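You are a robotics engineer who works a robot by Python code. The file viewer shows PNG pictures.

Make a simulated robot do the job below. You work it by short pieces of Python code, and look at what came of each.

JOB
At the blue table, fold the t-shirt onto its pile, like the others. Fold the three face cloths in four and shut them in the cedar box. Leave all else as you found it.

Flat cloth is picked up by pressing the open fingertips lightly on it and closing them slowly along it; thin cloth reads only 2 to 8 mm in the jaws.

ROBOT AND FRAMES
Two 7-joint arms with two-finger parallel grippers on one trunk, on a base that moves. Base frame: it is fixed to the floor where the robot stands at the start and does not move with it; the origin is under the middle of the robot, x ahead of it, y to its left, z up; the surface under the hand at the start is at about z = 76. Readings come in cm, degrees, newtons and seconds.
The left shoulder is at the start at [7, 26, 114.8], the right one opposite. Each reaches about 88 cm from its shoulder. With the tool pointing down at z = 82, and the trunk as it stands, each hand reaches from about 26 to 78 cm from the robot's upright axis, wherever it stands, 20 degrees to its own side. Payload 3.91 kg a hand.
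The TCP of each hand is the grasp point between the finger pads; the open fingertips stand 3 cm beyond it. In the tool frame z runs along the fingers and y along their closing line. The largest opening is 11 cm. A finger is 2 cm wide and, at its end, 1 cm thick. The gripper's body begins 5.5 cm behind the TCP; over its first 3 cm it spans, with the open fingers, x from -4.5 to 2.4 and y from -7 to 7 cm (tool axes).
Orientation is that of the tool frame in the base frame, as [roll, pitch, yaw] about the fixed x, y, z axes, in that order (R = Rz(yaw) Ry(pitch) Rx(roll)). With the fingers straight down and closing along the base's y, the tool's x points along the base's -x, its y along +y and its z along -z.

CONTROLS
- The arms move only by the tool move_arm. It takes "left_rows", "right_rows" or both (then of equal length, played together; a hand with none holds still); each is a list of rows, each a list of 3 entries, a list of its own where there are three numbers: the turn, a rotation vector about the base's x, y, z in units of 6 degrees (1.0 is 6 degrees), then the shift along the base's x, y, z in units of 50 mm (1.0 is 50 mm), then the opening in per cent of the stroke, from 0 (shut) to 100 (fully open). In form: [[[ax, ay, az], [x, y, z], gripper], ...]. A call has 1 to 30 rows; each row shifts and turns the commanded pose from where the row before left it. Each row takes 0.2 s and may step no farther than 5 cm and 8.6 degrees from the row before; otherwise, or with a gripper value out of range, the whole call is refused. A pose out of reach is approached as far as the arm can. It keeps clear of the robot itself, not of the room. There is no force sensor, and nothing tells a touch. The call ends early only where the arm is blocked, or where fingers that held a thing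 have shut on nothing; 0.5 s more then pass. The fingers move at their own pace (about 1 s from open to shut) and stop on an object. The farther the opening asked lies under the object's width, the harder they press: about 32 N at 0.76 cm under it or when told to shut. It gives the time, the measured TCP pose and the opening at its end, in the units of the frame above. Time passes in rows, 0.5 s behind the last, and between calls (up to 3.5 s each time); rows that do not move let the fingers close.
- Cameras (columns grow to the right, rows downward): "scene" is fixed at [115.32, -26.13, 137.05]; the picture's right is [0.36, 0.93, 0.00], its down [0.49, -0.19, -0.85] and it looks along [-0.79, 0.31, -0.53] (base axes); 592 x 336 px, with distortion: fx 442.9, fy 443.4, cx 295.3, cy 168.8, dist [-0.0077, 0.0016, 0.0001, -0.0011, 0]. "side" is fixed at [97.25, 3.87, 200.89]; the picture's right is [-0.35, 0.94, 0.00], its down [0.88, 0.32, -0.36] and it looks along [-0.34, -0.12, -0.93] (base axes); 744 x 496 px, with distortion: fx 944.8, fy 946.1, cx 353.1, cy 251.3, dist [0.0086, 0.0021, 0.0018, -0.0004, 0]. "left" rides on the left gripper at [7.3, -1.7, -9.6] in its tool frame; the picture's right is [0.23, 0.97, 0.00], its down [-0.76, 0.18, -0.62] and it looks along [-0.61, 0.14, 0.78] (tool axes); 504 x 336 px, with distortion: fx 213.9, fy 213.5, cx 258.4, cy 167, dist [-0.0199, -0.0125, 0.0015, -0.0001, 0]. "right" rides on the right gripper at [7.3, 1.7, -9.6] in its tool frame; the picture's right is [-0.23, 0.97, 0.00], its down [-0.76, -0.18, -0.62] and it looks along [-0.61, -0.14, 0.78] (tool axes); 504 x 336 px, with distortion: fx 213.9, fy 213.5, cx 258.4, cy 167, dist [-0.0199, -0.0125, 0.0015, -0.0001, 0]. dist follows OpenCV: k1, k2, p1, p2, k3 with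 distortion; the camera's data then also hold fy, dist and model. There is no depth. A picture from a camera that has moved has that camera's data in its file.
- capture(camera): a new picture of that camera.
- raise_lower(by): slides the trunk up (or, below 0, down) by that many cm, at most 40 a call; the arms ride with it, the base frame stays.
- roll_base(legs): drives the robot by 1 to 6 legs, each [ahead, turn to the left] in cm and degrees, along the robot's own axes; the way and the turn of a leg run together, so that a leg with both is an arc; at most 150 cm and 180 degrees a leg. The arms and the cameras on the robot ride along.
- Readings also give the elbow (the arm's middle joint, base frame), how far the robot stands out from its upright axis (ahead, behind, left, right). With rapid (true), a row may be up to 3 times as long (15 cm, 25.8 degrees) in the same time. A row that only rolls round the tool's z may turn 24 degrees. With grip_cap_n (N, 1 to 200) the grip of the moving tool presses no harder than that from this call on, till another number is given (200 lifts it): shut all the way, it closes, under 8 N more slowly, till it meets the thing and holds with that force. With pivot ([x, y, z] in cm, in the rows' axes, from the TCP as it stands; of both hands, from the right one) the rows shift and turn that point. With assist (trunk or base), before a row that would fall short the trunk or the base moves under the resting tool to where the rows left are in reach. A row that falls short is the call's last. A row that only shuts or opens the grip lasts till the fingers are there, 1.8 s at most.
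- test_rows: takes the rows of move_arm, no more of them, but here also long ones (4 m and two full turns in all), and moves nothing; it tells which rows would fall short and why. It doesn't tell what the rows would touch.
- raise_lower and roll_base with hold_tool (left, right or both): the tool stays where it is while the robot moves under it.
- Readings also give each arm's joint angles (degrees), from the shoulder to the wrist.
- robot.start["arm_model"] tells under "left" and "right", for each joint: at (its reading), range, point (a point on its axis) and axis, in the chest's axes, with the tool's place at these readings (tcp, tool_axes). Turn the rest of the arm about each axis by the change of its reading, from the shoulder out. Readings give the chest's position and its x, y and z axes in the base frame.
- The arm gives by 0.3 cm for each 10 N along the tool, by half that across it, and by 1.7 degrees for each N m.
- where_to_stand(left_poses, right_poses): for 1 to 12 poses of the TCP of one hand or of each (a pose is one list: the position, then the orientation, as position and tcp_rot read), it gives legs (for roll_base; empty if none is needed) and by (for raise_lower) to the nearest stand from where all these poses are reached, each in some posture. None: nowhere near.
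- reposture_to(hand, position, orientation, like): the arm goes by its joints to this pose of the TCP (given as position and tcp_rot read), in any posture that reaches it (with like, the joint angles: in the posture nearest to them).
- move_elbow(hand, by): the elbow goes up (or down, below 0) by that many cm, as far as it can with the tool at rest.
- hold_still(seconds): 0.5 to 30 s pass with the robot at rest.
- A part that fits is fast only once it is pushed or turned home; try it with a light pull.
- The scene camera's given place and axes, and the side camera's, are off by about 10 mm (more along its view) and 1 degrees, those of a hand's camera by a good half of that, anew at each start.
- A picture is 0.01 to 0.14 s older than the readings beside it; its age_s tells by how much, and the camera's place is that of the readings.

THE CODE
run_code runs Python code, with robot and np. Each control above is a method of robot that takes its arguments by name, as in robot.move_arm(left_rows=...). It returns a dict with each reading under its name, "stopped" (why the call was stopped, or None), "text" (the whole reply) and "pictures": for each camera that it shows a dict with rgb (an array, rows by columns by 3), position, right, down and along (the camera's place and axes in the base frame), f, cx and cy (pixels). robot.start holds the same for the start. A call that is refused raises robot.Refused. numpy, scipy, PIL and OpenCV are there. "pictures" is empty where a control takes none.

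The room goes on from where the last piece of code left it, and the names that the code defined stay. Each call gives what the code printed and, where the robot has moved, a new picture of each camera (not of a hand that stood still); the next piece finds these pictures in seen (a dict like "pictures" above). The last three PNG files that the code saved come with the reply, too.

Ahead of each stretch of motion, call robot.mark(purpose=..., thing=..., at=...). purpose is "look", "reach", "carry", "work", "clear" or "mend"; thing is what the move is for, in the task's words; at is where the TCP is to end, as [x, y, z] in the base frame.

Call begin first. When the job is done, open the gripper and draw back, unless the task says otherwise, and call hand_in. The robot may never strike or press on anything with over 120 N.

Request:
begin()

```text
The code runs in /workdir/runs/start0.
t: 0.0
left_position: [57.43, 26.56, 108.24]
left_tcp_rot: [179.7, 0.0, 179.6]
left_gripper_width: 11.0
left_joint angles: [125.8, 24.8, -118.1, 82.8, -83.5, 33.0, 141.3]
left_elbow: [36.7, 39.4, 134.3]
right_position: [57.26, -26.97, 111.95]
right_tcp_rot: [-180.0, 0.0, 180.0]
right_gripper_width: 11.0
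right_joint angles: [130.9, 22.7, -122.8, 79.8, -83.6, 39.1, 138.2]
right_elbow: [35.2, -38.2, 137.0]
trunk travel left (down, up): [-65.8, 28.2]
robot x, y, heading: [0.04, 0.15, -0.3]
stands out: [63.0, 28.0, 48.0, 47.0]
chest position: [0.02, 0.0, 114.77]
chest axes: [[1.0, 0.0, -0.0002], [0.0, 1.0, 0.0], [0.0002, 0.0, 1.0]]
at 0 s; pictures: scene, right, left, side
```

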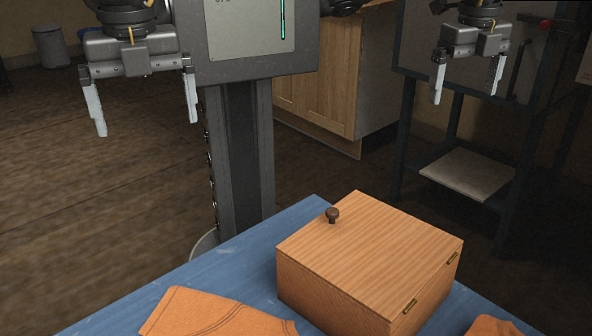

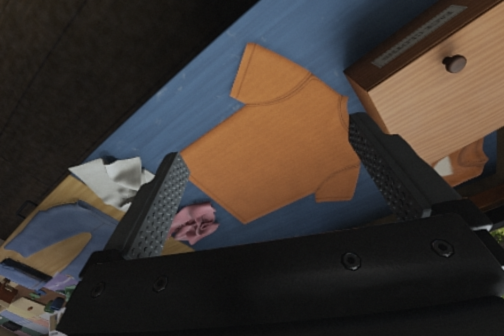

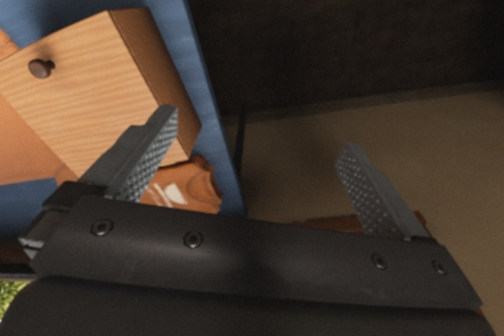

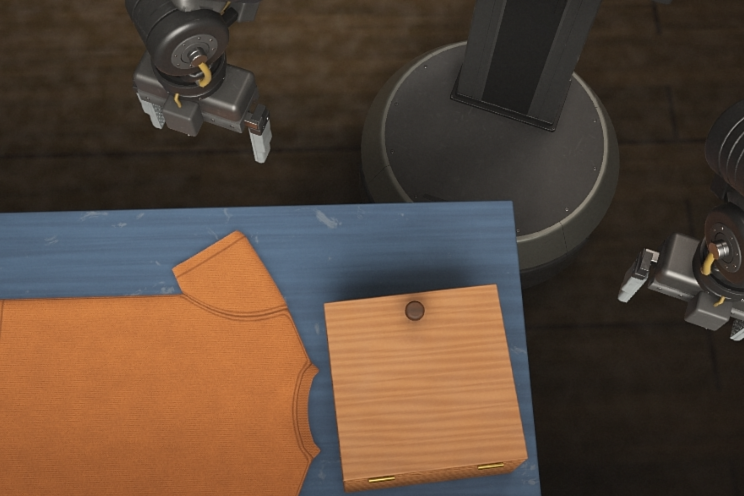

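```python
import cv2, json
from PIL import Image
print(robot.start.keys())
for k,v in robot.start.items():
    if k not in('pictures',): print(k, v)
P=robot.start['pictures']
for c in P:
    print(c,{k:v for k,v in P[c].items() if k!='rgb'})
def save(p,name,s=3,crop=None):
    im=p['rgb'] if isinstance(p,dict) else p
    if crop: im=im[crop[1]:crop[3],crop[0]:crop[2]]
    im=cv2.resize(np.ascontiguousarray(im),None,fx=s,fy=s,interpolation=cv2.INTER_CUBIC)
    Image.fromarray(im).save(name)
save(P['right'],'r.png');save(P['left'],'l.png');save(P['scene'],'s.png')
```

```text
dict_keys(['stopped', 'text', 't', 'left_position', 'left_tcp_rot', 'left_gripper_width', 'left_joint angles', 'left_elbow', 'right_position', 'right_tcp_rot', 'right_gripper_width', 'right_joint angles', 'right_elbow', 'trunk travel left (down, up)', 'robot x, y, heading', 'stands out', 'chest position', 'chest axes', 'pictures', 'arm_model'])
stopped None
text t: 0.0
left_position: [57.43, 26.56, 108.24]
left_tcp_rot: [179.7, 0.0, 179.6]
left_gripper_width: 11.0
left_joint angles: [125.8, 24.8, -118.1, 82.8, -83.5, 33.0, 141.3]
left_elbow: [36.7, 39.4, 134.3]
right_position: [57.26, -26.97, 111.95]
right_tcp_rot: [-180.0, 0.0, 180.0]
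right_gripper_width: 11.0
right_joint angles: [130.9, 22.7, -122.8, 79.8, -83.6, 39.1, 138.2]
right_elbow: [35.2, -38.2, 137.0]
trunk travel left (down, up): [-65.8, 28.2]
robot x, y, heading: [0.04, 0.15, -0.3]
stands out: [63.0, 28.0, 48.0, 47.0]
chest position: [0.02, 0.0, 114.77]
chest axes: [[1.0, 0.0, -0.0002], [0.0, 1.0, 0.0], [0.0002, 0.0, 1.0]]
t 0.0
left_position [57.43, 26.56, 108.24]
left_tcp_rot [179.7, 0.0, 179.6]
left_gripper_width 11.0
left_joint angles [125.8, 24.8, -118.1, 82.8, -83.5, 33.0, 141.3]
left_elbow [36.7, 39.4, 134.3]
right_position [57.26, -26.97, 111.95]
right_tcp_rot [-180.0, 0.0, 180.0]
right_gripper_width 11.0
right_joint angles [130.9, 22.7, -122.8, 79.8, -83.6, 39.1, 138.2]
right_elbow [35.2, -38.2, 137.0]
trunk travel left (down, up) [-65.8, 28.2]
robot x, y, heading [0.04, 0.15, -0.3]
stands out [63.0, 28.0, 48.0, 47.0]
chest position [0.02, 0.0, 114.77]
chest axes [[1.0, 0.0, -0.0002], [0.0, 1.0, 0.0], [0.0002, 0.0, 1.0]]
arm_model {'left': {'at': [125.76, 24.84, -118.1, 82.83, -83.55, 32.95, 141.3], 'range': [[-66.0, 170.0], [-23.0, 147.0], [-147.0, 147.0], [2.0, 144.0], [-84.0, 84.0], [-115.0, 115.0], [-172.0, 172.0]], 'point': [[6.98, 18.78, 0.01], [6.98, 26.01, 0.01], [15.34, 30.78, 6.03], [36.62, 39.43, 19.57], [54.06, 23.81, 18.99], [57.38, 26.46, 12.5], [57.38, 26.49, 7.0]], 'axis': [[0.0, -1.0, 0.0], [-0.5846, 0.0, 0.8113], [-0.7363, -0.42, -0.5305], [0.3552, 0.4275, -0.8313], [-0.6586, -0.5167, -0.5471], [-0.6193, 0.7852, 0.004], [-0.0005, -0.0054, 1.0]], 'slides': [False, False, False, False, False, False, False], 'tcp': [57.39, 26.56, -6.5], 'tool_axes': [[-1.0, 0.0076, -0.0005], [0.0076, 1.0, 0.0054], [0.0005, 0.0054, -1.0]]}, 'right': {'at': [130.95, 22.69, -122.85, 79.76, -83.65, 39.07, 138.16], 'range': [[-66.0, 170.0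], [-23.0, 147.0], [-147.0, 147.0], [2.0, 144.0], [-84.0, 84.0], [-115.0, 115.0], [-172.0, 172.0]], 'point': [[6.98, -18.78, 0.01], [6.98, -26.02, 0.01], [14.89, -30.39, 6.87], [35.2, -38.21, 22.28], [53.58, -23.7, 22.23], [57.22, -26.96, 16.21], [57.22, -26.97, 10.71]], 'axis': [[0.0, -1.0, 0.0], [0.6555, 0.0, -0.7552], [0.6967, -0.3857, 0.6048], [-0.3927, 0.5004, 0.7716], [0.5789, -0.5174, 0.6302], [0.6668, 0.7453, -0.0006], [-0.0004, -0.0004, -1.0]], 'slides': [False, False, False, False, False, False, False], 'tcp': [57.21, -26.97, -2.79], 'tool_axes': [[-1.0, -0.0003, 0.0004], [-0.0003, 1.0, -0.0004], [-0.0004, -0.0004, -1.0]]}}
scene {'position': array([115.32, -26.13, 137.05]), 'right': array([0.3603, 0.9328, 0.    ]), 'down': array([ 0.4903, -0.1894, -0.8507]), 'along': array([-0.7936,  0.3065, -0.5256]), 'f': 442.9, 'cx': 295.3, 'cy': 168.8, 'fy': 443.4, 'dist': array([-0.0077,  0.0016,  0.0001, -0.0011,  0.    ]), 'model': 'radial', 'age_s': 0.085}
right {'position': array([ 50.01, -25.31, 121.49]), 'right': array([ 2.263e-01,  9.740e-01, -7.000e-04]), 'down': array([ 0.7624, -0.1767,  0.6225]), 'along': array([ 0.6063, -0.1413, -0.7826]), 'f': 213.9, 'cx': 258.4, 'cy': 167.0, 'fy': 213.5, 'dist': array([-0.0199, -0.0125,  0.0015, -0.0001,  0.    ]), 'model': 'radial', 'age_s': 0.024}
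left {'position': array([ 50.15,  24.91, 117.92]), 'right': array([-0.2205,  0.9753,  0.0055]), 'down': array([0.763, 0.169, 0.624]), 'along': array([ 0.6076,  0.1417, -0.7815]), 'f': 213.9, 'cx': 258.4, 'cy': 167.0, 'fy': 213.5, 'dist': array([-0.0199, -0.0125,  0.0015, -0.0001,  0.    ]), 'model': 'radial', 'age_s': 0.03}
side {'position': array([ 97.25,   3.87, 200.89]), 'right': array([-0.347 ,  0.9379,  0.    ]), 'down': array([ 0.8759,  0.3241, -0.3573]), 'along': array([-0.3351, -0.124 , -0.934 ]), 'f': 944.8, 'cx': 353.1, 'cy': 251.3, 'fy': 946.1, 'dist': array([ 0.0086,  0.0021,  0.0018, -0.0004,  0.    ]), 'model': 'radial', 'age_s': 0.054}
at 0 s; pictures: r.png, l.png, s.png
```

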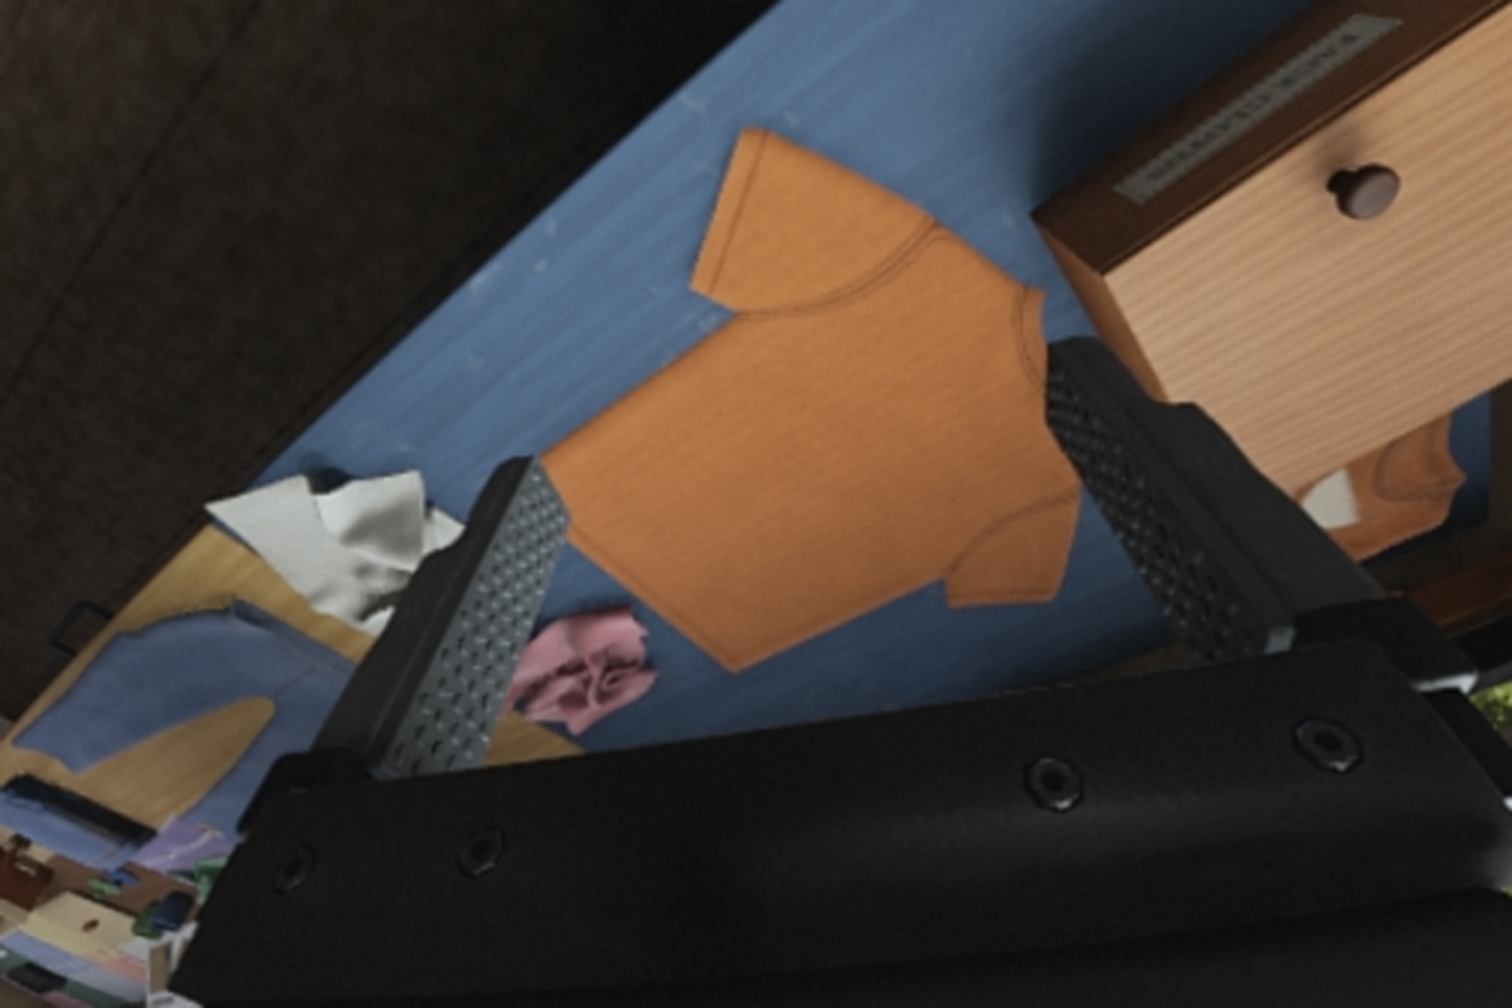

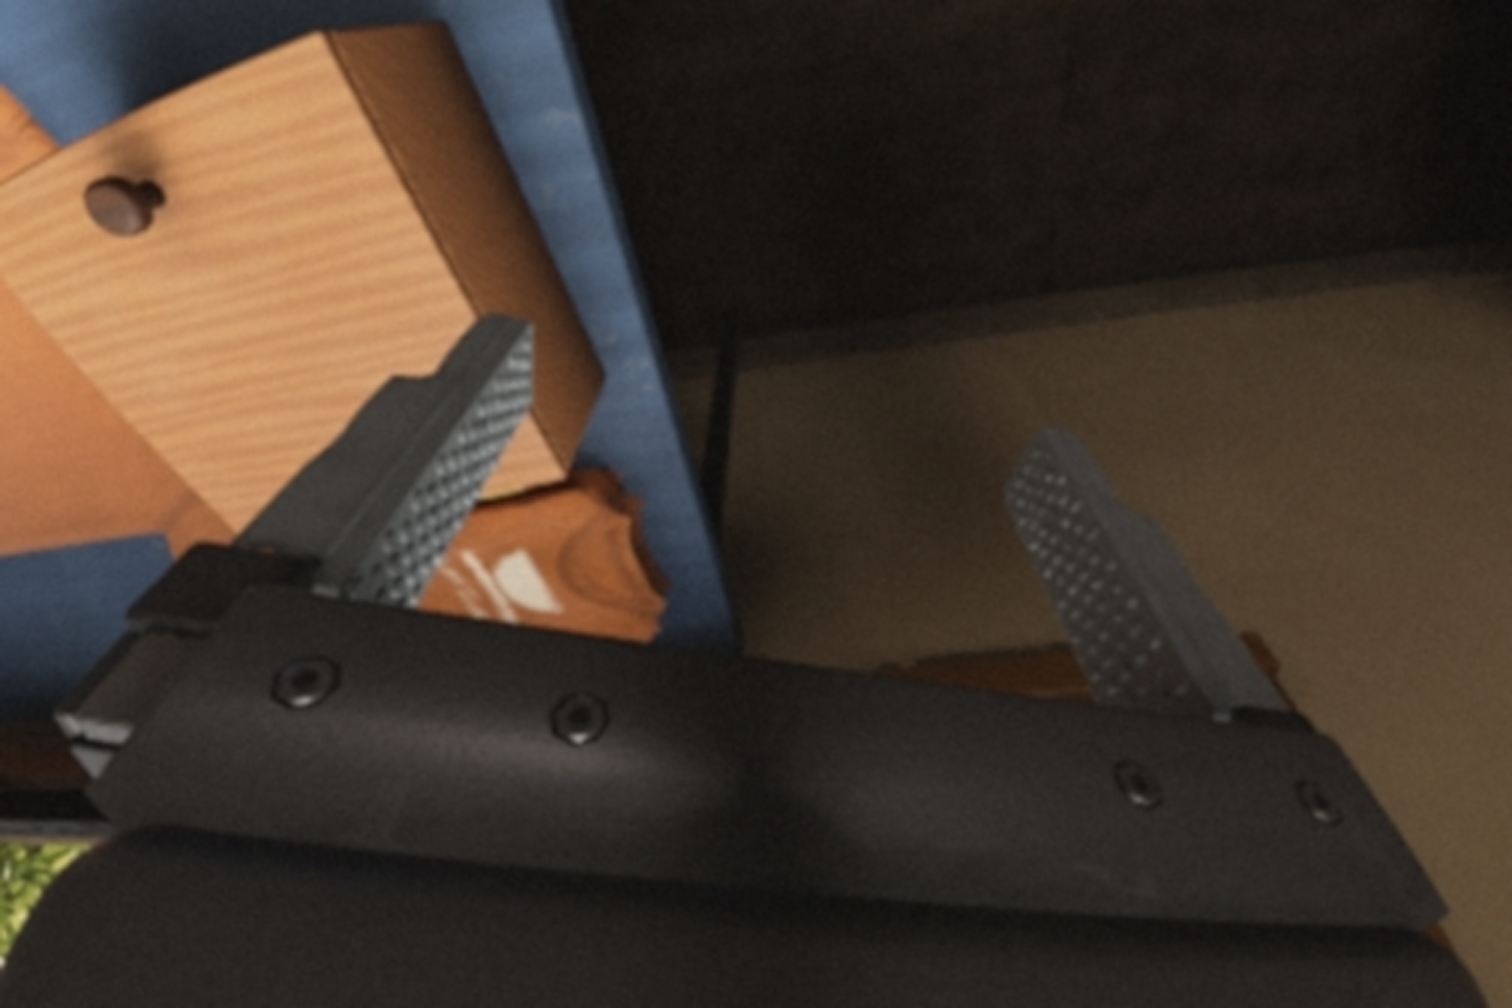

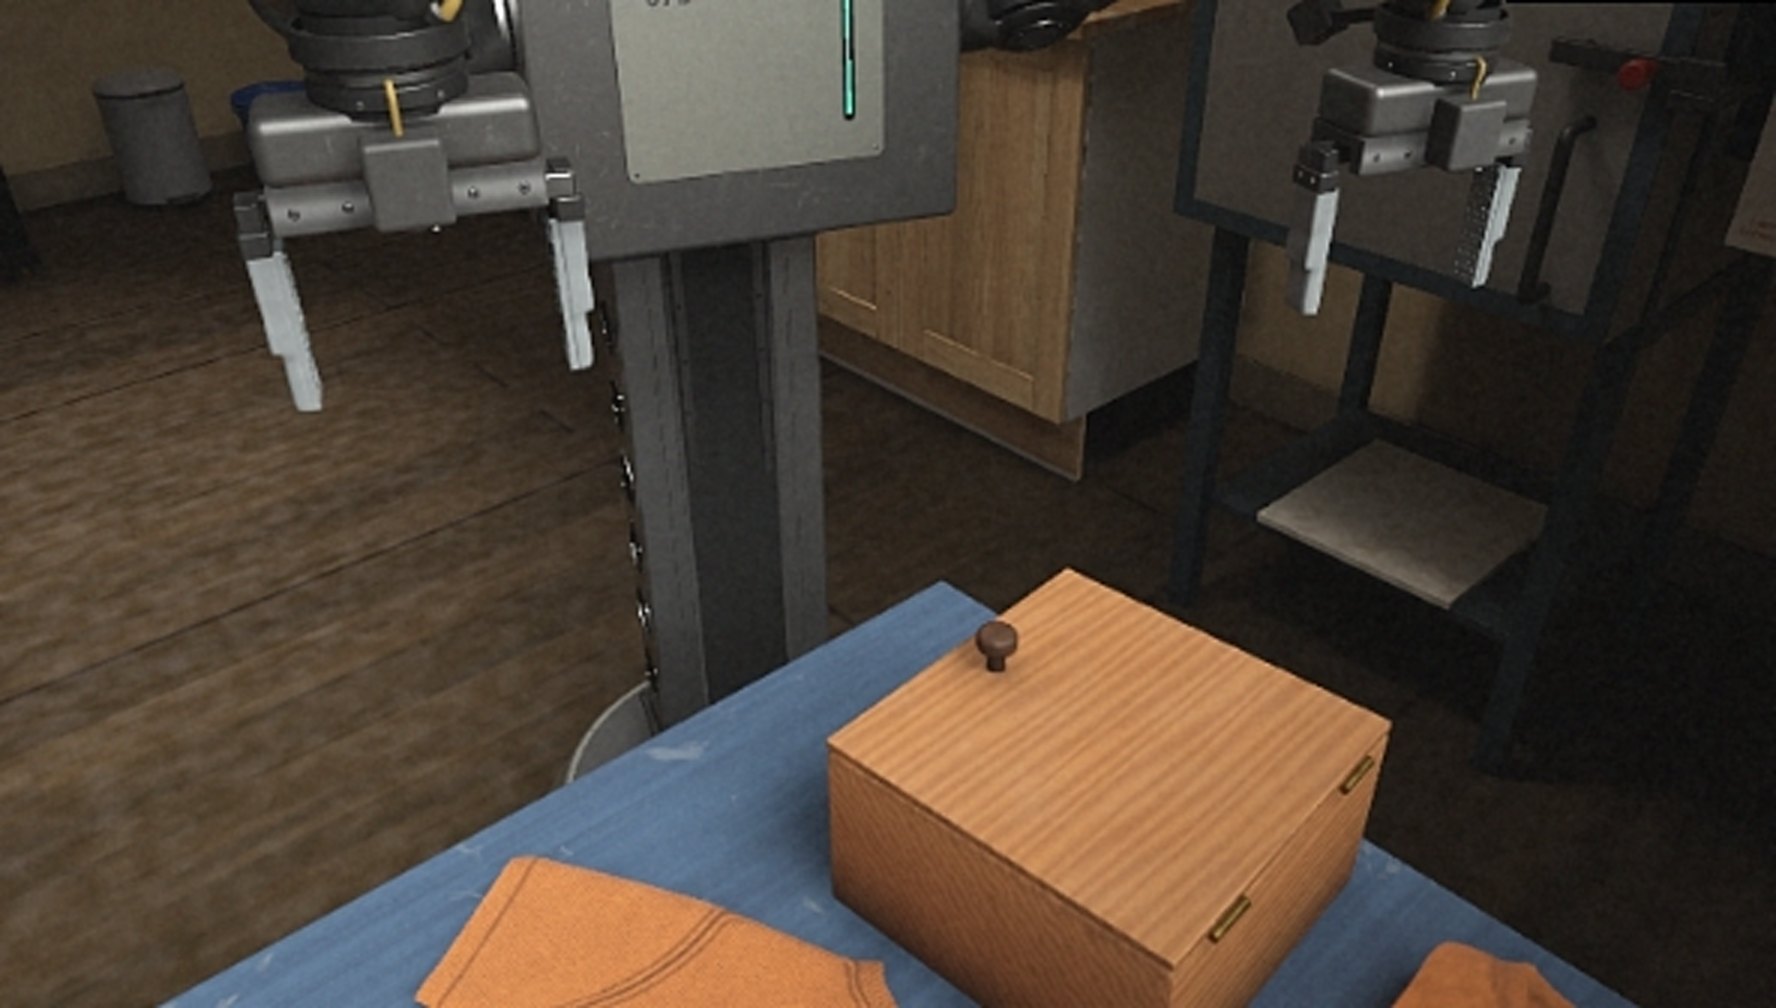

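```python
from scipy.spatial.transform import Rotation as Rot
def Kmat(p): return np.array([[p['f'],0,p['cx']],[0,p.get('fy',p['f']),p['cy']],[0,0,1.]])
def Rm(p): return np.array([p['right'],p['down'],p['along']],float)
def proj(p,X):
    X=np.atleast_2d(np.asarray(X,float)); c=(X-p['position'])@Rm(p).T
    x=c[:,0]/c[:,2]; y=c[:,1]/c[:,2]; k1,k2,p1,p2,k3=p['dist']
    r2=x*x+y*y; d=1+k1*r2+k2*r2**2+k3*r2**3
    xd=x*d+2*p1*x*y+p2*(r2+2*x*x); yd=y*d+p1*(r2+2*y*y)+2*p2*x*y
    uv=np.stack([p['f']*xd+p['cx'],p['fy']*yd+p['cy']],1)
    uv[(c[:,2]<=0)|(r2>2.6)]=-1e4
    return uv
def ray(p,uv):
    uv=np.atleast_2d(np.asarray(uv,float))
    n=cv2.undistortPointsIter(uv.reshape(-1,1,2),Kmat(p),np.array(p['dist']),None,None,(3,50,1e-9)).reshape(-1,2)
    d=np.c_[n,np.ones(len(n))]@Rm(p)
    return d/np.linalg.norm(d,axis=1,keepdims=True)
def onz(p,uv,z=76):
    d=ray(p,uv); t=(z-p['position'][2])/d[:,2]
    return p['position']+d*t[:,None]
def tri(obs):
    A=np.zeros((3,3));b=np.zeros(3)
    for p,uv in obs:
        d=ray(p,uv)[0];M=np.eye(3)-np.outer(d,d);A+=M;b+=M@p['position']
    X=np.linalg.solve(A,b)
    return X,[np.round(proj(p,X)[0]-uv,1) for p,uv in obs]
def ortho(p,xr,yr,z=76,s=8,grid=10):
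    # picture up = +x, left = +y
    xs=np.arange(xr[1],xr[0],-1/s); ys=np.arange(yr[1],yr[0],-1/s)
    X,Y=np.meshgrid(xs,ys,indexing='ij')
    uv=proj(p,np.c_[X.ravel(),Y.ravel(),np.full(X.size,z)]).astype(np.float32)
    im=cv2.remap(p['rgb'],uv[:,0].reshape(X.shape),uv[:,1].reshape(X.shape),cv2.INTER_CUBIC)
    if grid:
        ov=im.copy()
        for x in range(int(np.ceil(xr[0]/grid))*grid,int(xr[1])+1,grid):
            r=int((xr[1]-x)*s);cv2.line(ov,(0,r),(im.shape[1],r),(255,255,255),1)
        for y in range(int(np.ceil(yr[0]/grid))*grid,int(yr[1])+1,grid):
            c=int((yr[1]-y)*s);cv2.line(ov,(c,0),(c,im.shape[0]),(255,255,255),1)
        im=cv2.addWeighted(im,.75,ov,.25,0)
        for x in range(int(np.ceil(xr[0]/grid))*grid,int(xr[1])+1,grid):
            r=int((xr[1]-x)*s);cv2.putText(im,str(x),(2,r-2),0,.45,(255,255,0),1)
        for y in range(int(np.ceil(yr[0]/grid))*grid,int(yr[1])+1,grid):
            c=int((yr[1]-y)*s);cv2.putText(im,str(y),(c+2,12),0,.45,(255,255,0),1)
    return im
def sv(im,n): Image.fromarray(im).save(n)
sv(ortho(P['right'],(20,160),(-140,50),s=7),'r.png')
sv(ortho(P['left'],(20,160),(-140,50),s=7),'l.png')
sv(ortho(P['side'],(20,160),(-140,50),s=7),'s.png')
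```

```text
at 0 s; pictures: r.png, l.png, s.png
```

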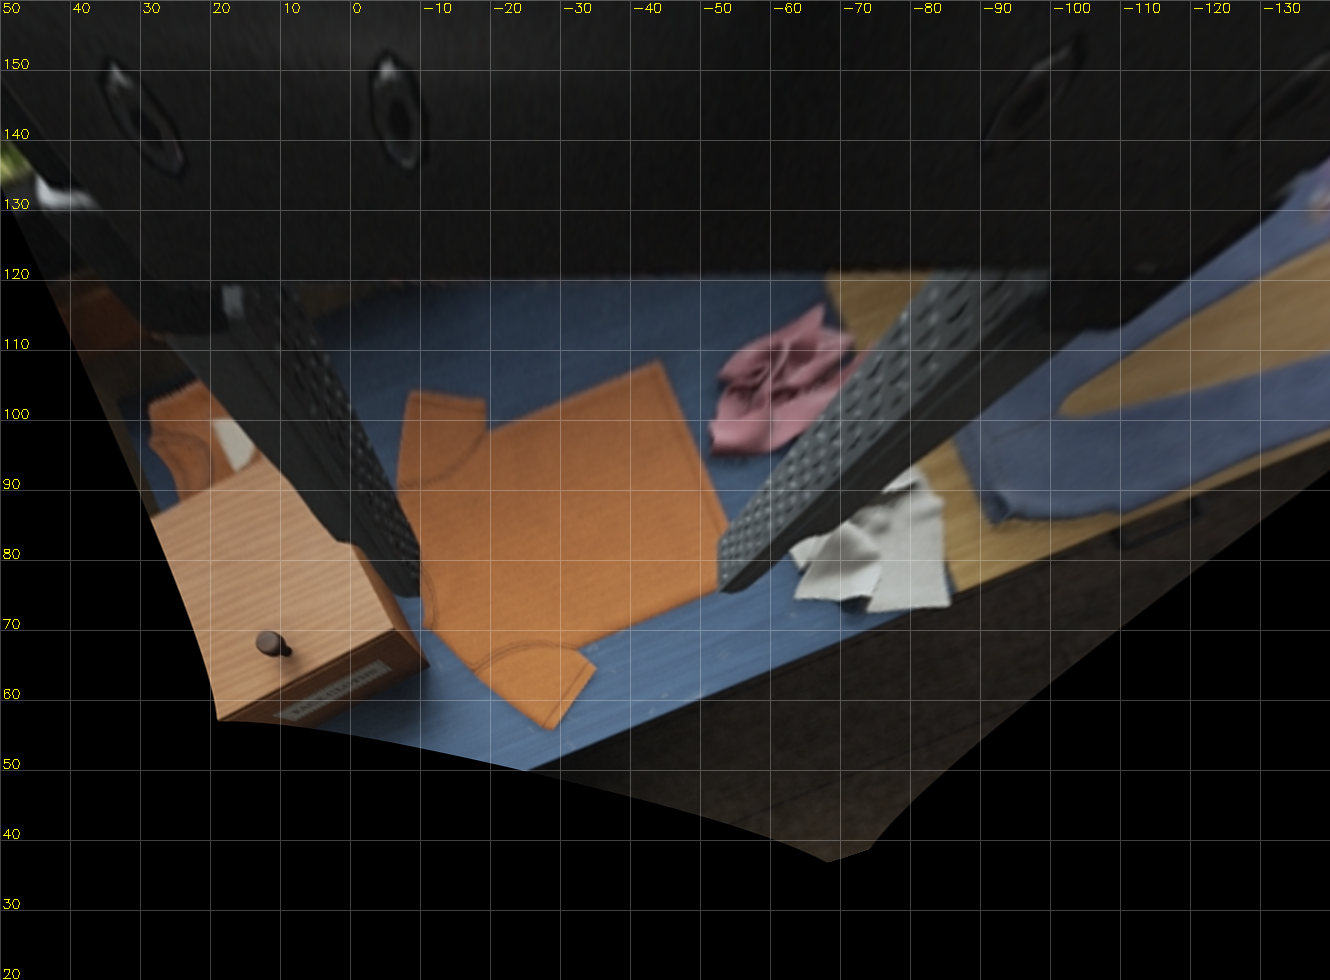

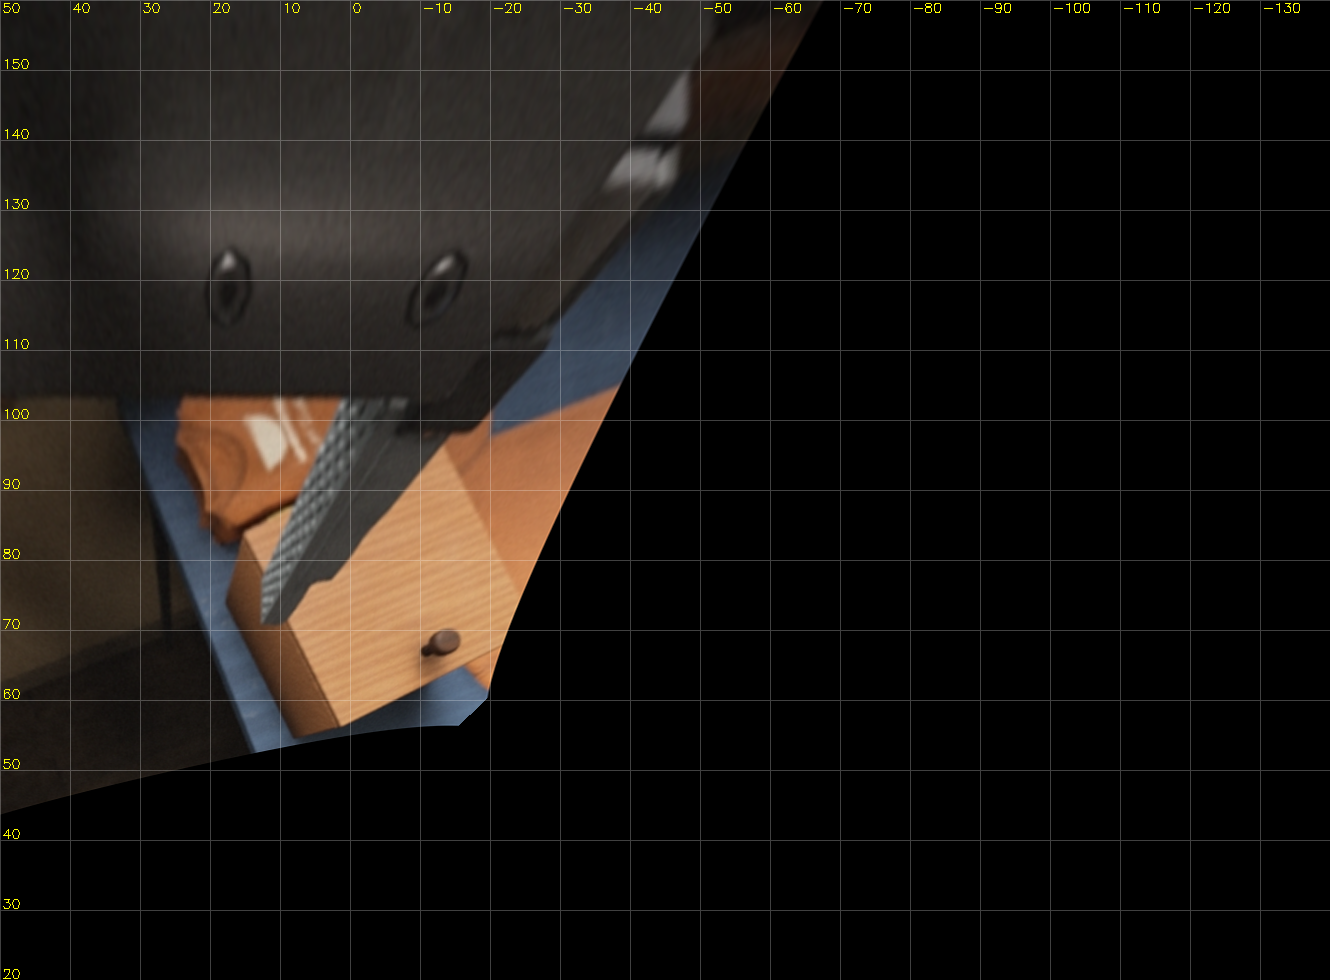

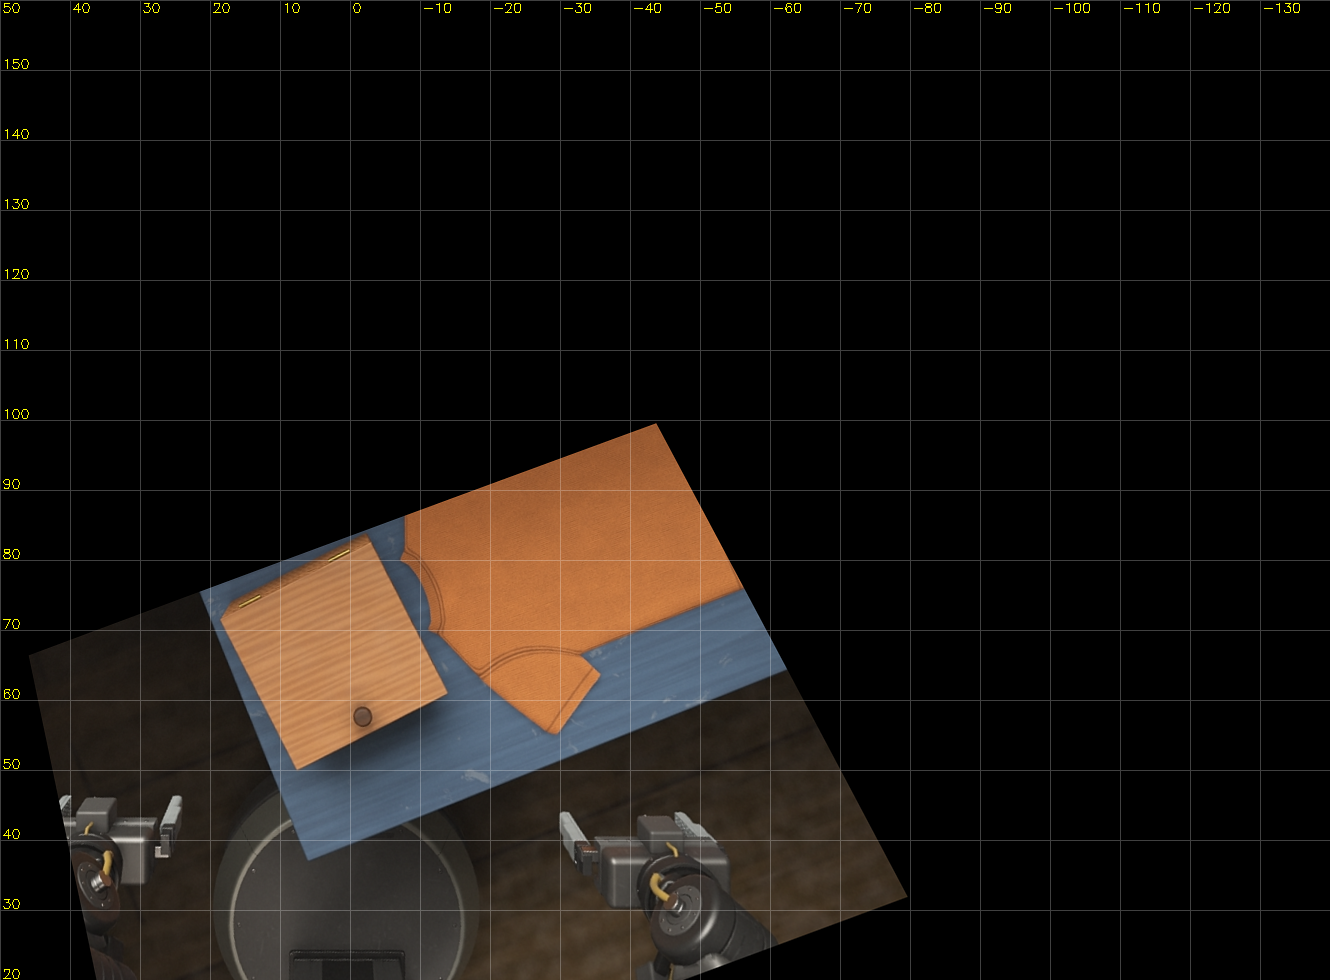

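```python
S=P['side']
print(onz(S,[[513,201],[0,212.5],[540,495]]))
c0=onz(S,[[513,201]])[0]; e=onz(S,[[0,212.5]])[0]
TH=np.arctan2(*(c0-e)[1::-1])-np.pi/2; print(np.degrees(TH))
O=np.array([c0[0],c0[1],0.])
RT=Rot.from_euler('z',TH).as_matrix()
def T2B(X): return np.asarray(X,float)@RT.T+O
def B2T(X): return (np.asarray(X,float)-O)@RT
def orthoT(p,ur=(-10,90),vr=(-120,10),z=76,s=10,grid=10,gain=1.0):
    us=ur[1]-np.arange(int((ur[1]-ur[0])*s))/s; vs=vr[1]-np.arange(int((vr[1]-vr[0])*s))/s
    U,V=np.meshgrid(us,vs,indexing='ij')
    uv=proj(p,T2B(np.c_[U.ravel(),V.ravel(),np.full(U.size,z)])).astype(np.float32)
    im=cv2.remap(p['rgb'],uv[:,0].reshape(U.shape),uv[:,1].reshape(U.shape),cv2.INTER_CUBIC)
    if gain!=1: im=(255*(im/255.)**(1/gain)).astype(np.uint8)
    if grid:
        ov=im.copy()
        gu=range(int(np.ceil(ur[0]/grid))*grid,int(ur[1])+1,grid); gv=range(int(np.ceil(vr[0]/grid))*grid,int(vr[1])+1,grid)
        for x in gu:
            r=int(round((ur[1]-x)*s));cv2.line(ov,(0,r),(im.shape[1],r),(255,255,255),1)
        for y in gv:
            c=int(round((vr[1]-y)*s));cv2.line(ov,(c,0),(c,im.shape[0]),(255,255,255),1)
        im=cv2.addWeighted(im,.75,ov,.25,0)
        for x in gu:
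            r=int((ur[1]-x)*s);cv2.putText(im,str(x),(2,r-2),0,.45,(255,255,0),1)
        for y in gv:
            c=int((vr[1]-y)*s);cv2.putText(im,str(y),(c+2,12),0,.45,(255,255,0),1)
    return im
sv(orthoT(P['right'],gain=1.3),'r.png');sv(orthoT(P['left'],z=79,gain=1.3),'l.png');sv(orthoT(P['side']),'s.png')
print('robot',B2T([0,0,0]))
# knob top
X,e=tri([(S,[414.5,310]),(P['scene'],[332,212]),(P['right'],[456.5,64]),(P['left'],[39,68.5])]);print('knob',B2T(X),e)
X,e=tri([(S,[324.5,303.5]),(P['scene'],[276,246]),(P['right'],[368,91])]);print('lid FR',B2T(X),e)
X,e=tri([(S,[496,284.5]),(P['scene'],[356,189.5]),(P['left'],[108,10.5])]);print('lid FL',B2T(X),e)
X,e=tri([(S,[527,458]),(P['scene'],[463.5,240]),(P['left'],[189,159])]);print('lid BL',B2T(X),e)
X,e=tri([(S,[344,481]),(P['scene'],[390.5,321])]);print('lid BR',B2T(X),e)
X,e=tri([(S,[173,268.5]),(P['scene'],[138.5,332.5]),(P['right'],[230.5,96])]);print('sleeve',B2T(X),e)
X,e=tri([(S,[513,201]),(P['scene'],[314,193.5])]);print('corner',B2T(X),e)
```

```text
[[ 37.13042777   6.25897414  76.        ]
 [ 64.41210436 -62.33734973  76.        ]
 [ 75.50941648  21.46753815  76.        ]]
21.688378235949738
robot [-36.81492962   7.90597122   0.        ]
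knob [ 20.92425658 -15.16589143  91.18176648] [array([8.2, 0.7]), array([-6.1,  4.8]), array([ 4.4, -0.5]), array([-3.3,  3.1])]
lid FR [ 19.21937935 -26.33611348  89.63809711] [array([ 6.2, -0.2]), array([-7.5,  3.5]), array([4.5, 2.4])]
lid FL [17.31791499 -4.42213026 89.39169919] [array([10.4,  0.8]), array([-4.8,  2.2]), array([-3.9,  4.5])]
lid BL [38.6372601  -2.64936624 89.26463806] [array([9.5, 0.8]), array([-5.3,  3.3]), array([-2.4,  3.1])]
lid BR [ 41.22393057 -25.01745216  91.62820824] [array([1. , 2.6]), array([-2.3, -1.1])]
sleeve [ 10.29181265 -47.22227723  79.07001846] [array([ 6. , -0.2]), array([-8.2,  1.8]), array([2.8, 1.1])]
corner [ 2.41706006 -0.32318434 79.75850203] [array([3.4, 5. ]), array([-3.5, -1.2])]
at 0 s; pictures: r.png, l.png, s.png
```

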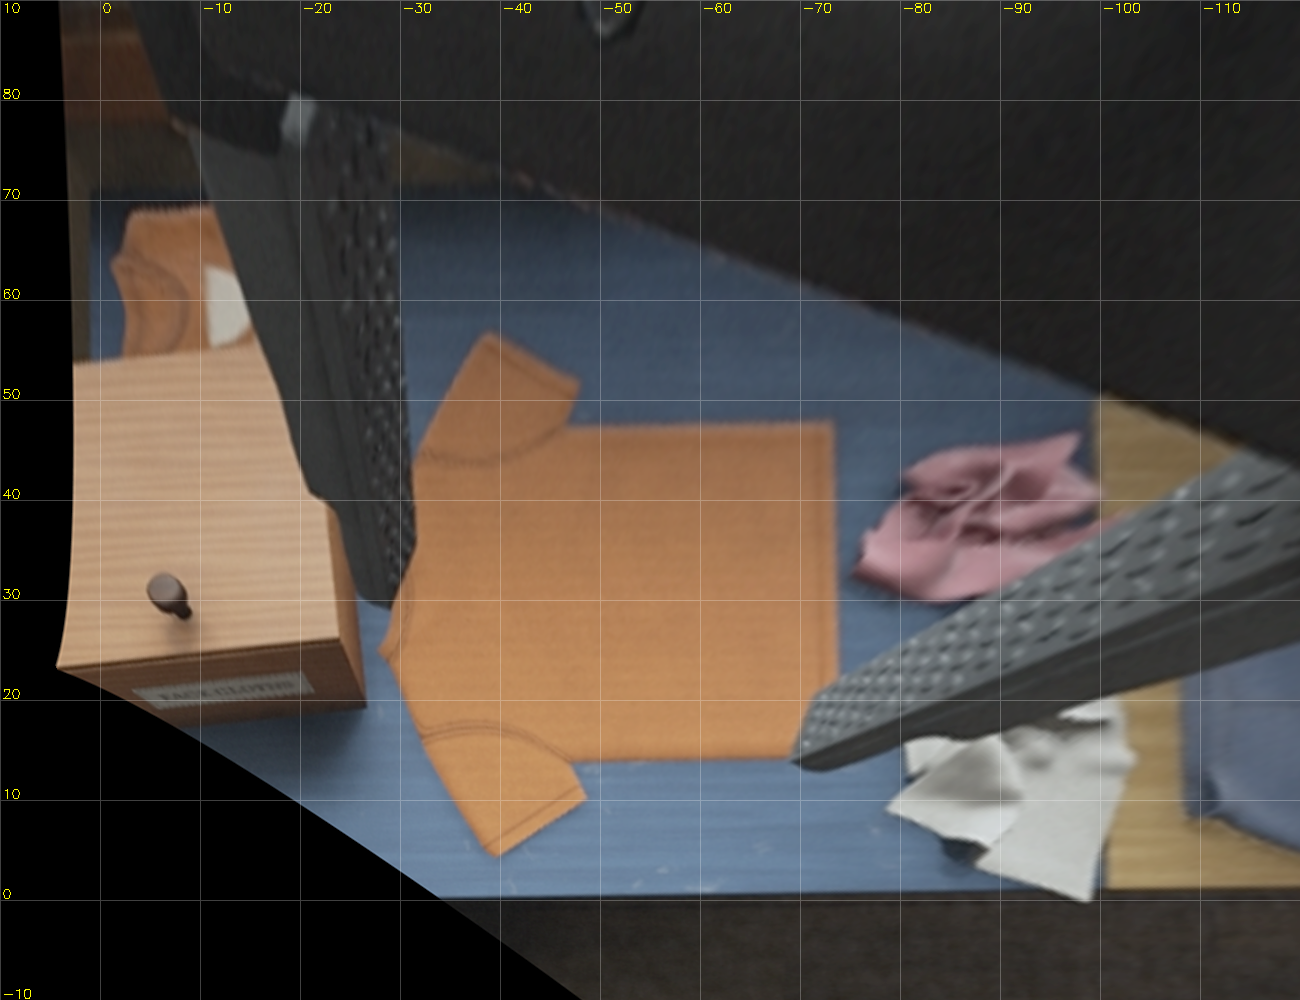

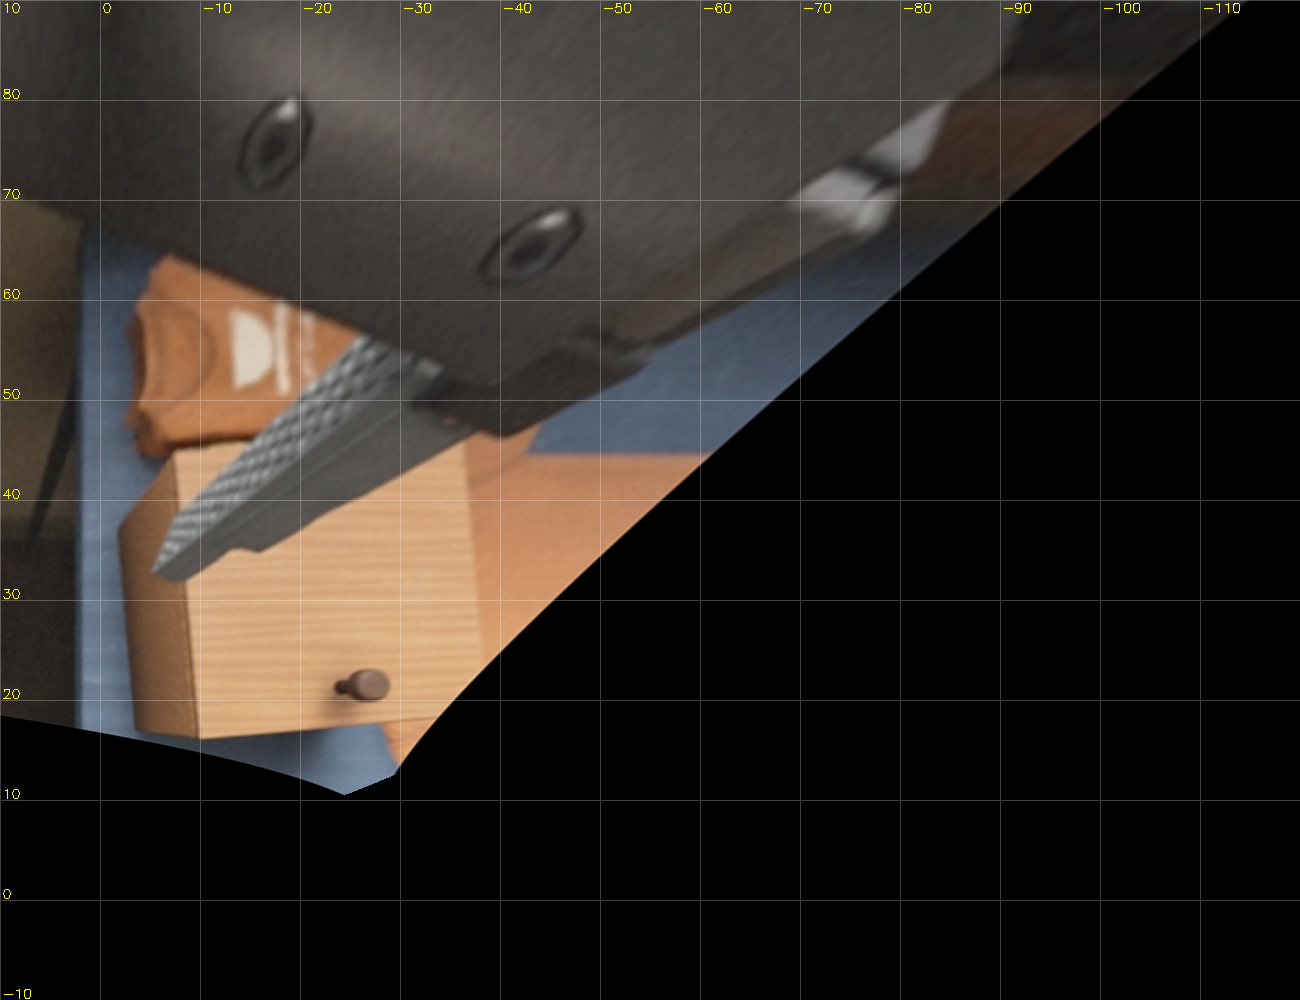

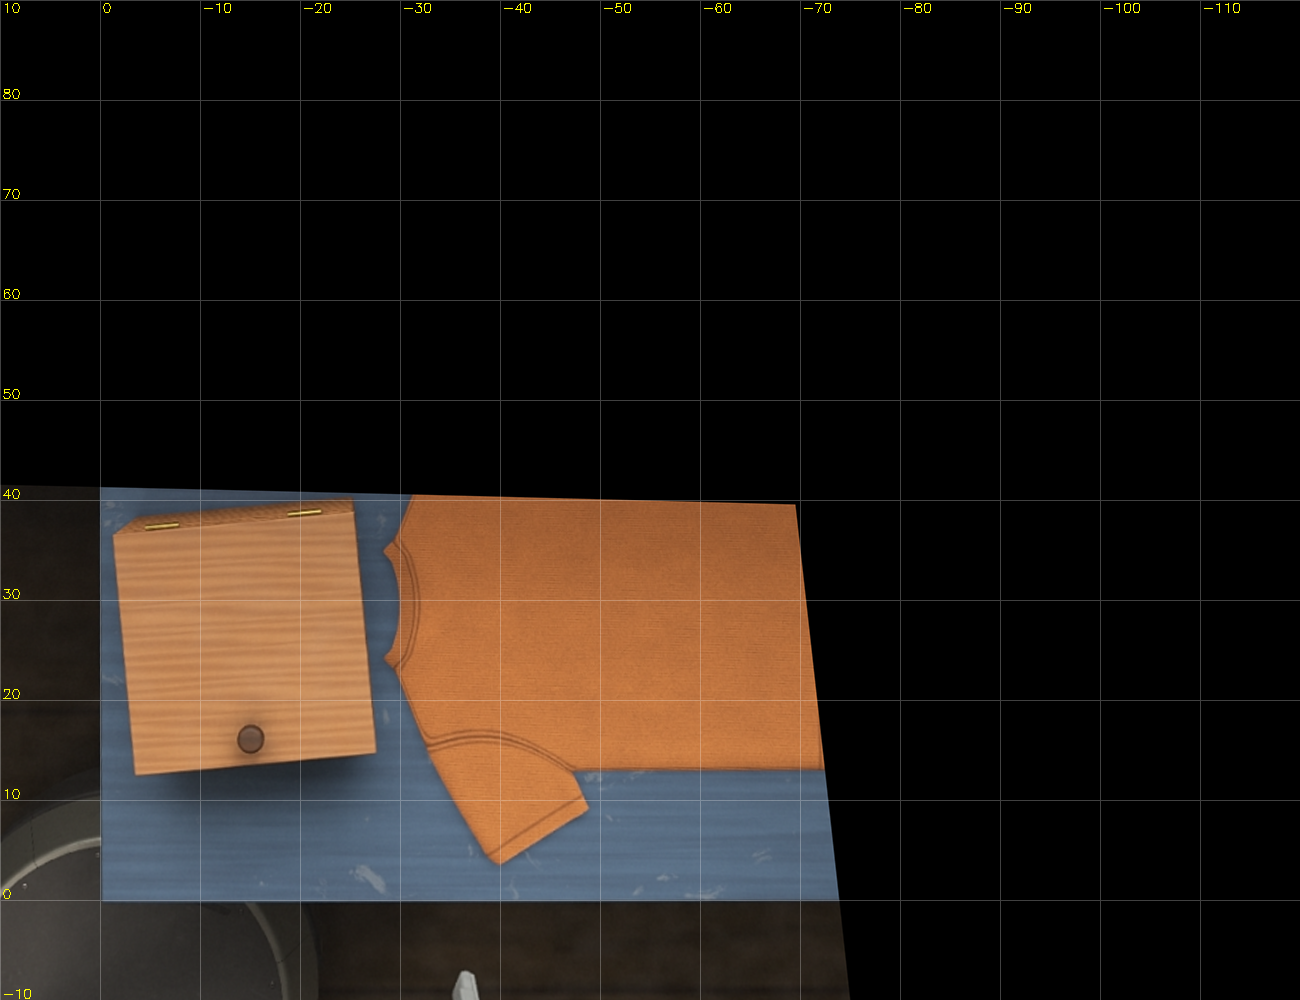

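```python
print('leg?',B2T(onz(P['left'],[[243,104]],0)), 'wall base',B2T(onz(P['left'],[[300,112],[480,90]],0)))
print('stand legs',B2T(onz(P['scene'],[[497,258],[394,202],[360,160]],0)))
LOG=[]  # (name, picture, readings)
def keep(name,r,cams=('left','right')):
    out={}
    for c in cams:
        q=robot.capture(camera=c); p=dict(q['pictures'][c])
        if c in('left','right'):
            p['tcp']=np.array(q[c+'_position']);p['rot']=np.array(q[c+'_tcp_rot']);p['w']=q[c+'_gripper_width']
        p['cam']=c; out[c]=p; LOG.append((name,p))
    return out
robot.mark(purpose='reach',thing='t-shirt',at=T2B([35,-25,108]).tolist())
r=robot.roll_base(legs=[[0,-68],[45,0]])
print(r['text'])
A=keep('drive',r)
def gam(im,g): return (255*(im/255.)**(1/g)).astype(np.uint8)
save(gam(A['right']['rgb'],1.8),'r.png',2);save(gam(A['left']['rgb'],1.3),'l.png',3)
```

```text
leg? [[65.02124232 -2.99702958  0.        ]] wall base [[ 75.06497725  29.06265465   0.        ]
 [ 76.22638063 132.60873529   0.        ]]
stand legs [[ 14.32052709 106.37852549   0.        ]
 [-42.48279352 107.2761844    0.        ]
 [-82.76904791 127.55114755   0.        ]]
t: 5.5
left_position: [61.65, -85.38, 108.08]
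left_tcp_rot: [179.7, -0.2, 110.7]
left_gripper_width: 11.0
left_joint angles: [125.7, 24.8, -118.0, 82.8, -83.7, 33.0, 141.2]
left_elbow: [66.1, -61.1, 134.3]
right_position: [11.65, -104.52, 111.8]
right_tcp_rot: [-180.0, -0.3, 111.1]
right_gripper_width: 11.0
right_joint angles: [130.9, 22.7, -122.8, 79.7, -83.8, 39.1, 138.1]
right_elbow: [-6.8, -87.8, 137.0]
trunk travel left (down, up): [-65.8, 28.2]
robot x, y, heading: [16.29, -41.31, -68.8]
stands out: [63.0, 28.0, 48.0, 47.0]
chest position: [16.19, -41.42, 114.77]
chest axes: [[0.3604, -0.9328, -0.0028], [0.9328, 0.3604, 0.0], [0.001, -0.0026, 1.0]]
Traceback (most recent call last):
  File "code4", line 16, in <module>
    A=keep('drive',r)
  File "code4", line 10, in keep
    p['tcp']=np.array(q[c+'_position']);p['rot']=np.array(q[c+'_tcp_rot']);p['w']=q[c+'_gripper_width']
                      ~^^^^^^^^^^^^^^^
KeyError: 'left_position'
at 6 s; pictures: scene, right, left, side
```

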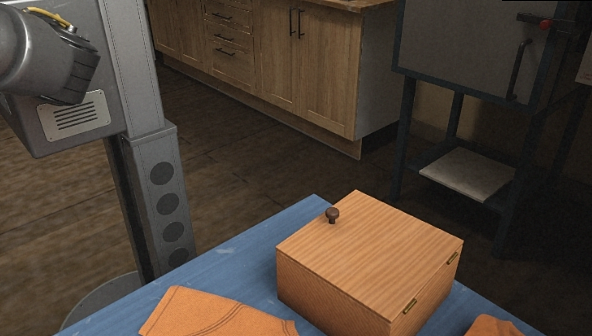

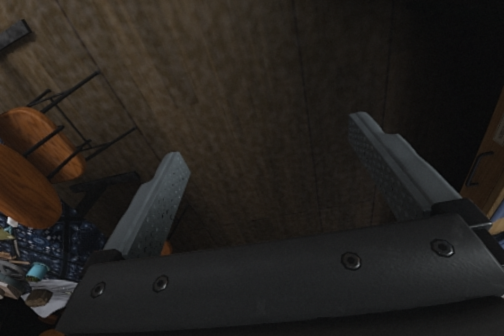

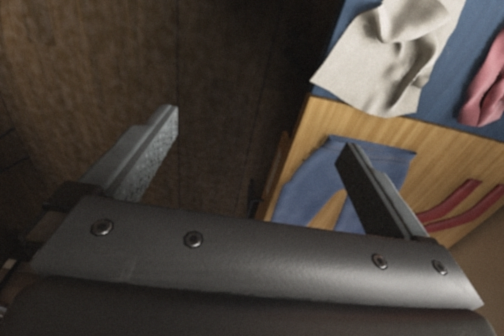

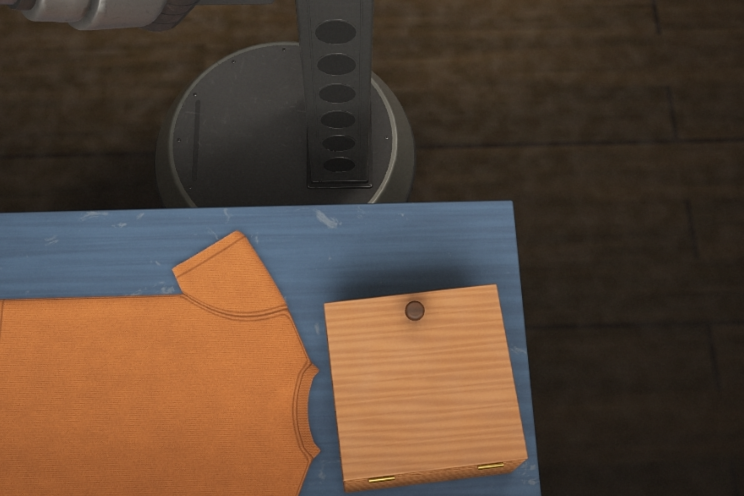

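```python
q=robot.capture(camera='right'); print(q.keys(), q['text'])
def keep(name,r,cams=('left','right'),n=1):
    out={}
    for c in cams:
        ims=[]
        for i in range(n):
            q=robot.capture(camera=c); p=dict(q['pictures'][c]); ims.append(p['rgb'].astype(np.float32))
        p['rgb']=np.round(np.mean(ims,0)).astype(np.uint8); p['rgbf']=np.mean(ims,0)
        if c in('left','right'):
            p['tcp']=np.array(r[c+'_position']);p['rot']=np.array(r[c+'_tcp_rot']);p['w']=r[c+'_gripper_width']
        p['cam']=c; out[c]=p; LOG.append((name,p))
    return out
def gam(im,g): return (255*(im/255.)**(1/g)).astype(np.uint8)
A=keep('drive',r,n=6)
save(np.clip(A['right']['rgbf']*5,0,255).astype(np.uint8),'r.png',2);save(gam(A['left']['rgb'],1.3),'l.png',3)
pp=dict(A['right']);pp['rgb']=np.clip(A['right']['rgbf']*5,0,255).astype(np.uint8)
sv(orthoT(pp,(-80,100),(-200,0),z=0,s=5,grid=20),'s.png')
```

```text
dict_keys(['stopped', 'text', 'taken', 'pictures']) taken
at 6 s; pictures: r.png, l.png, s.png
```

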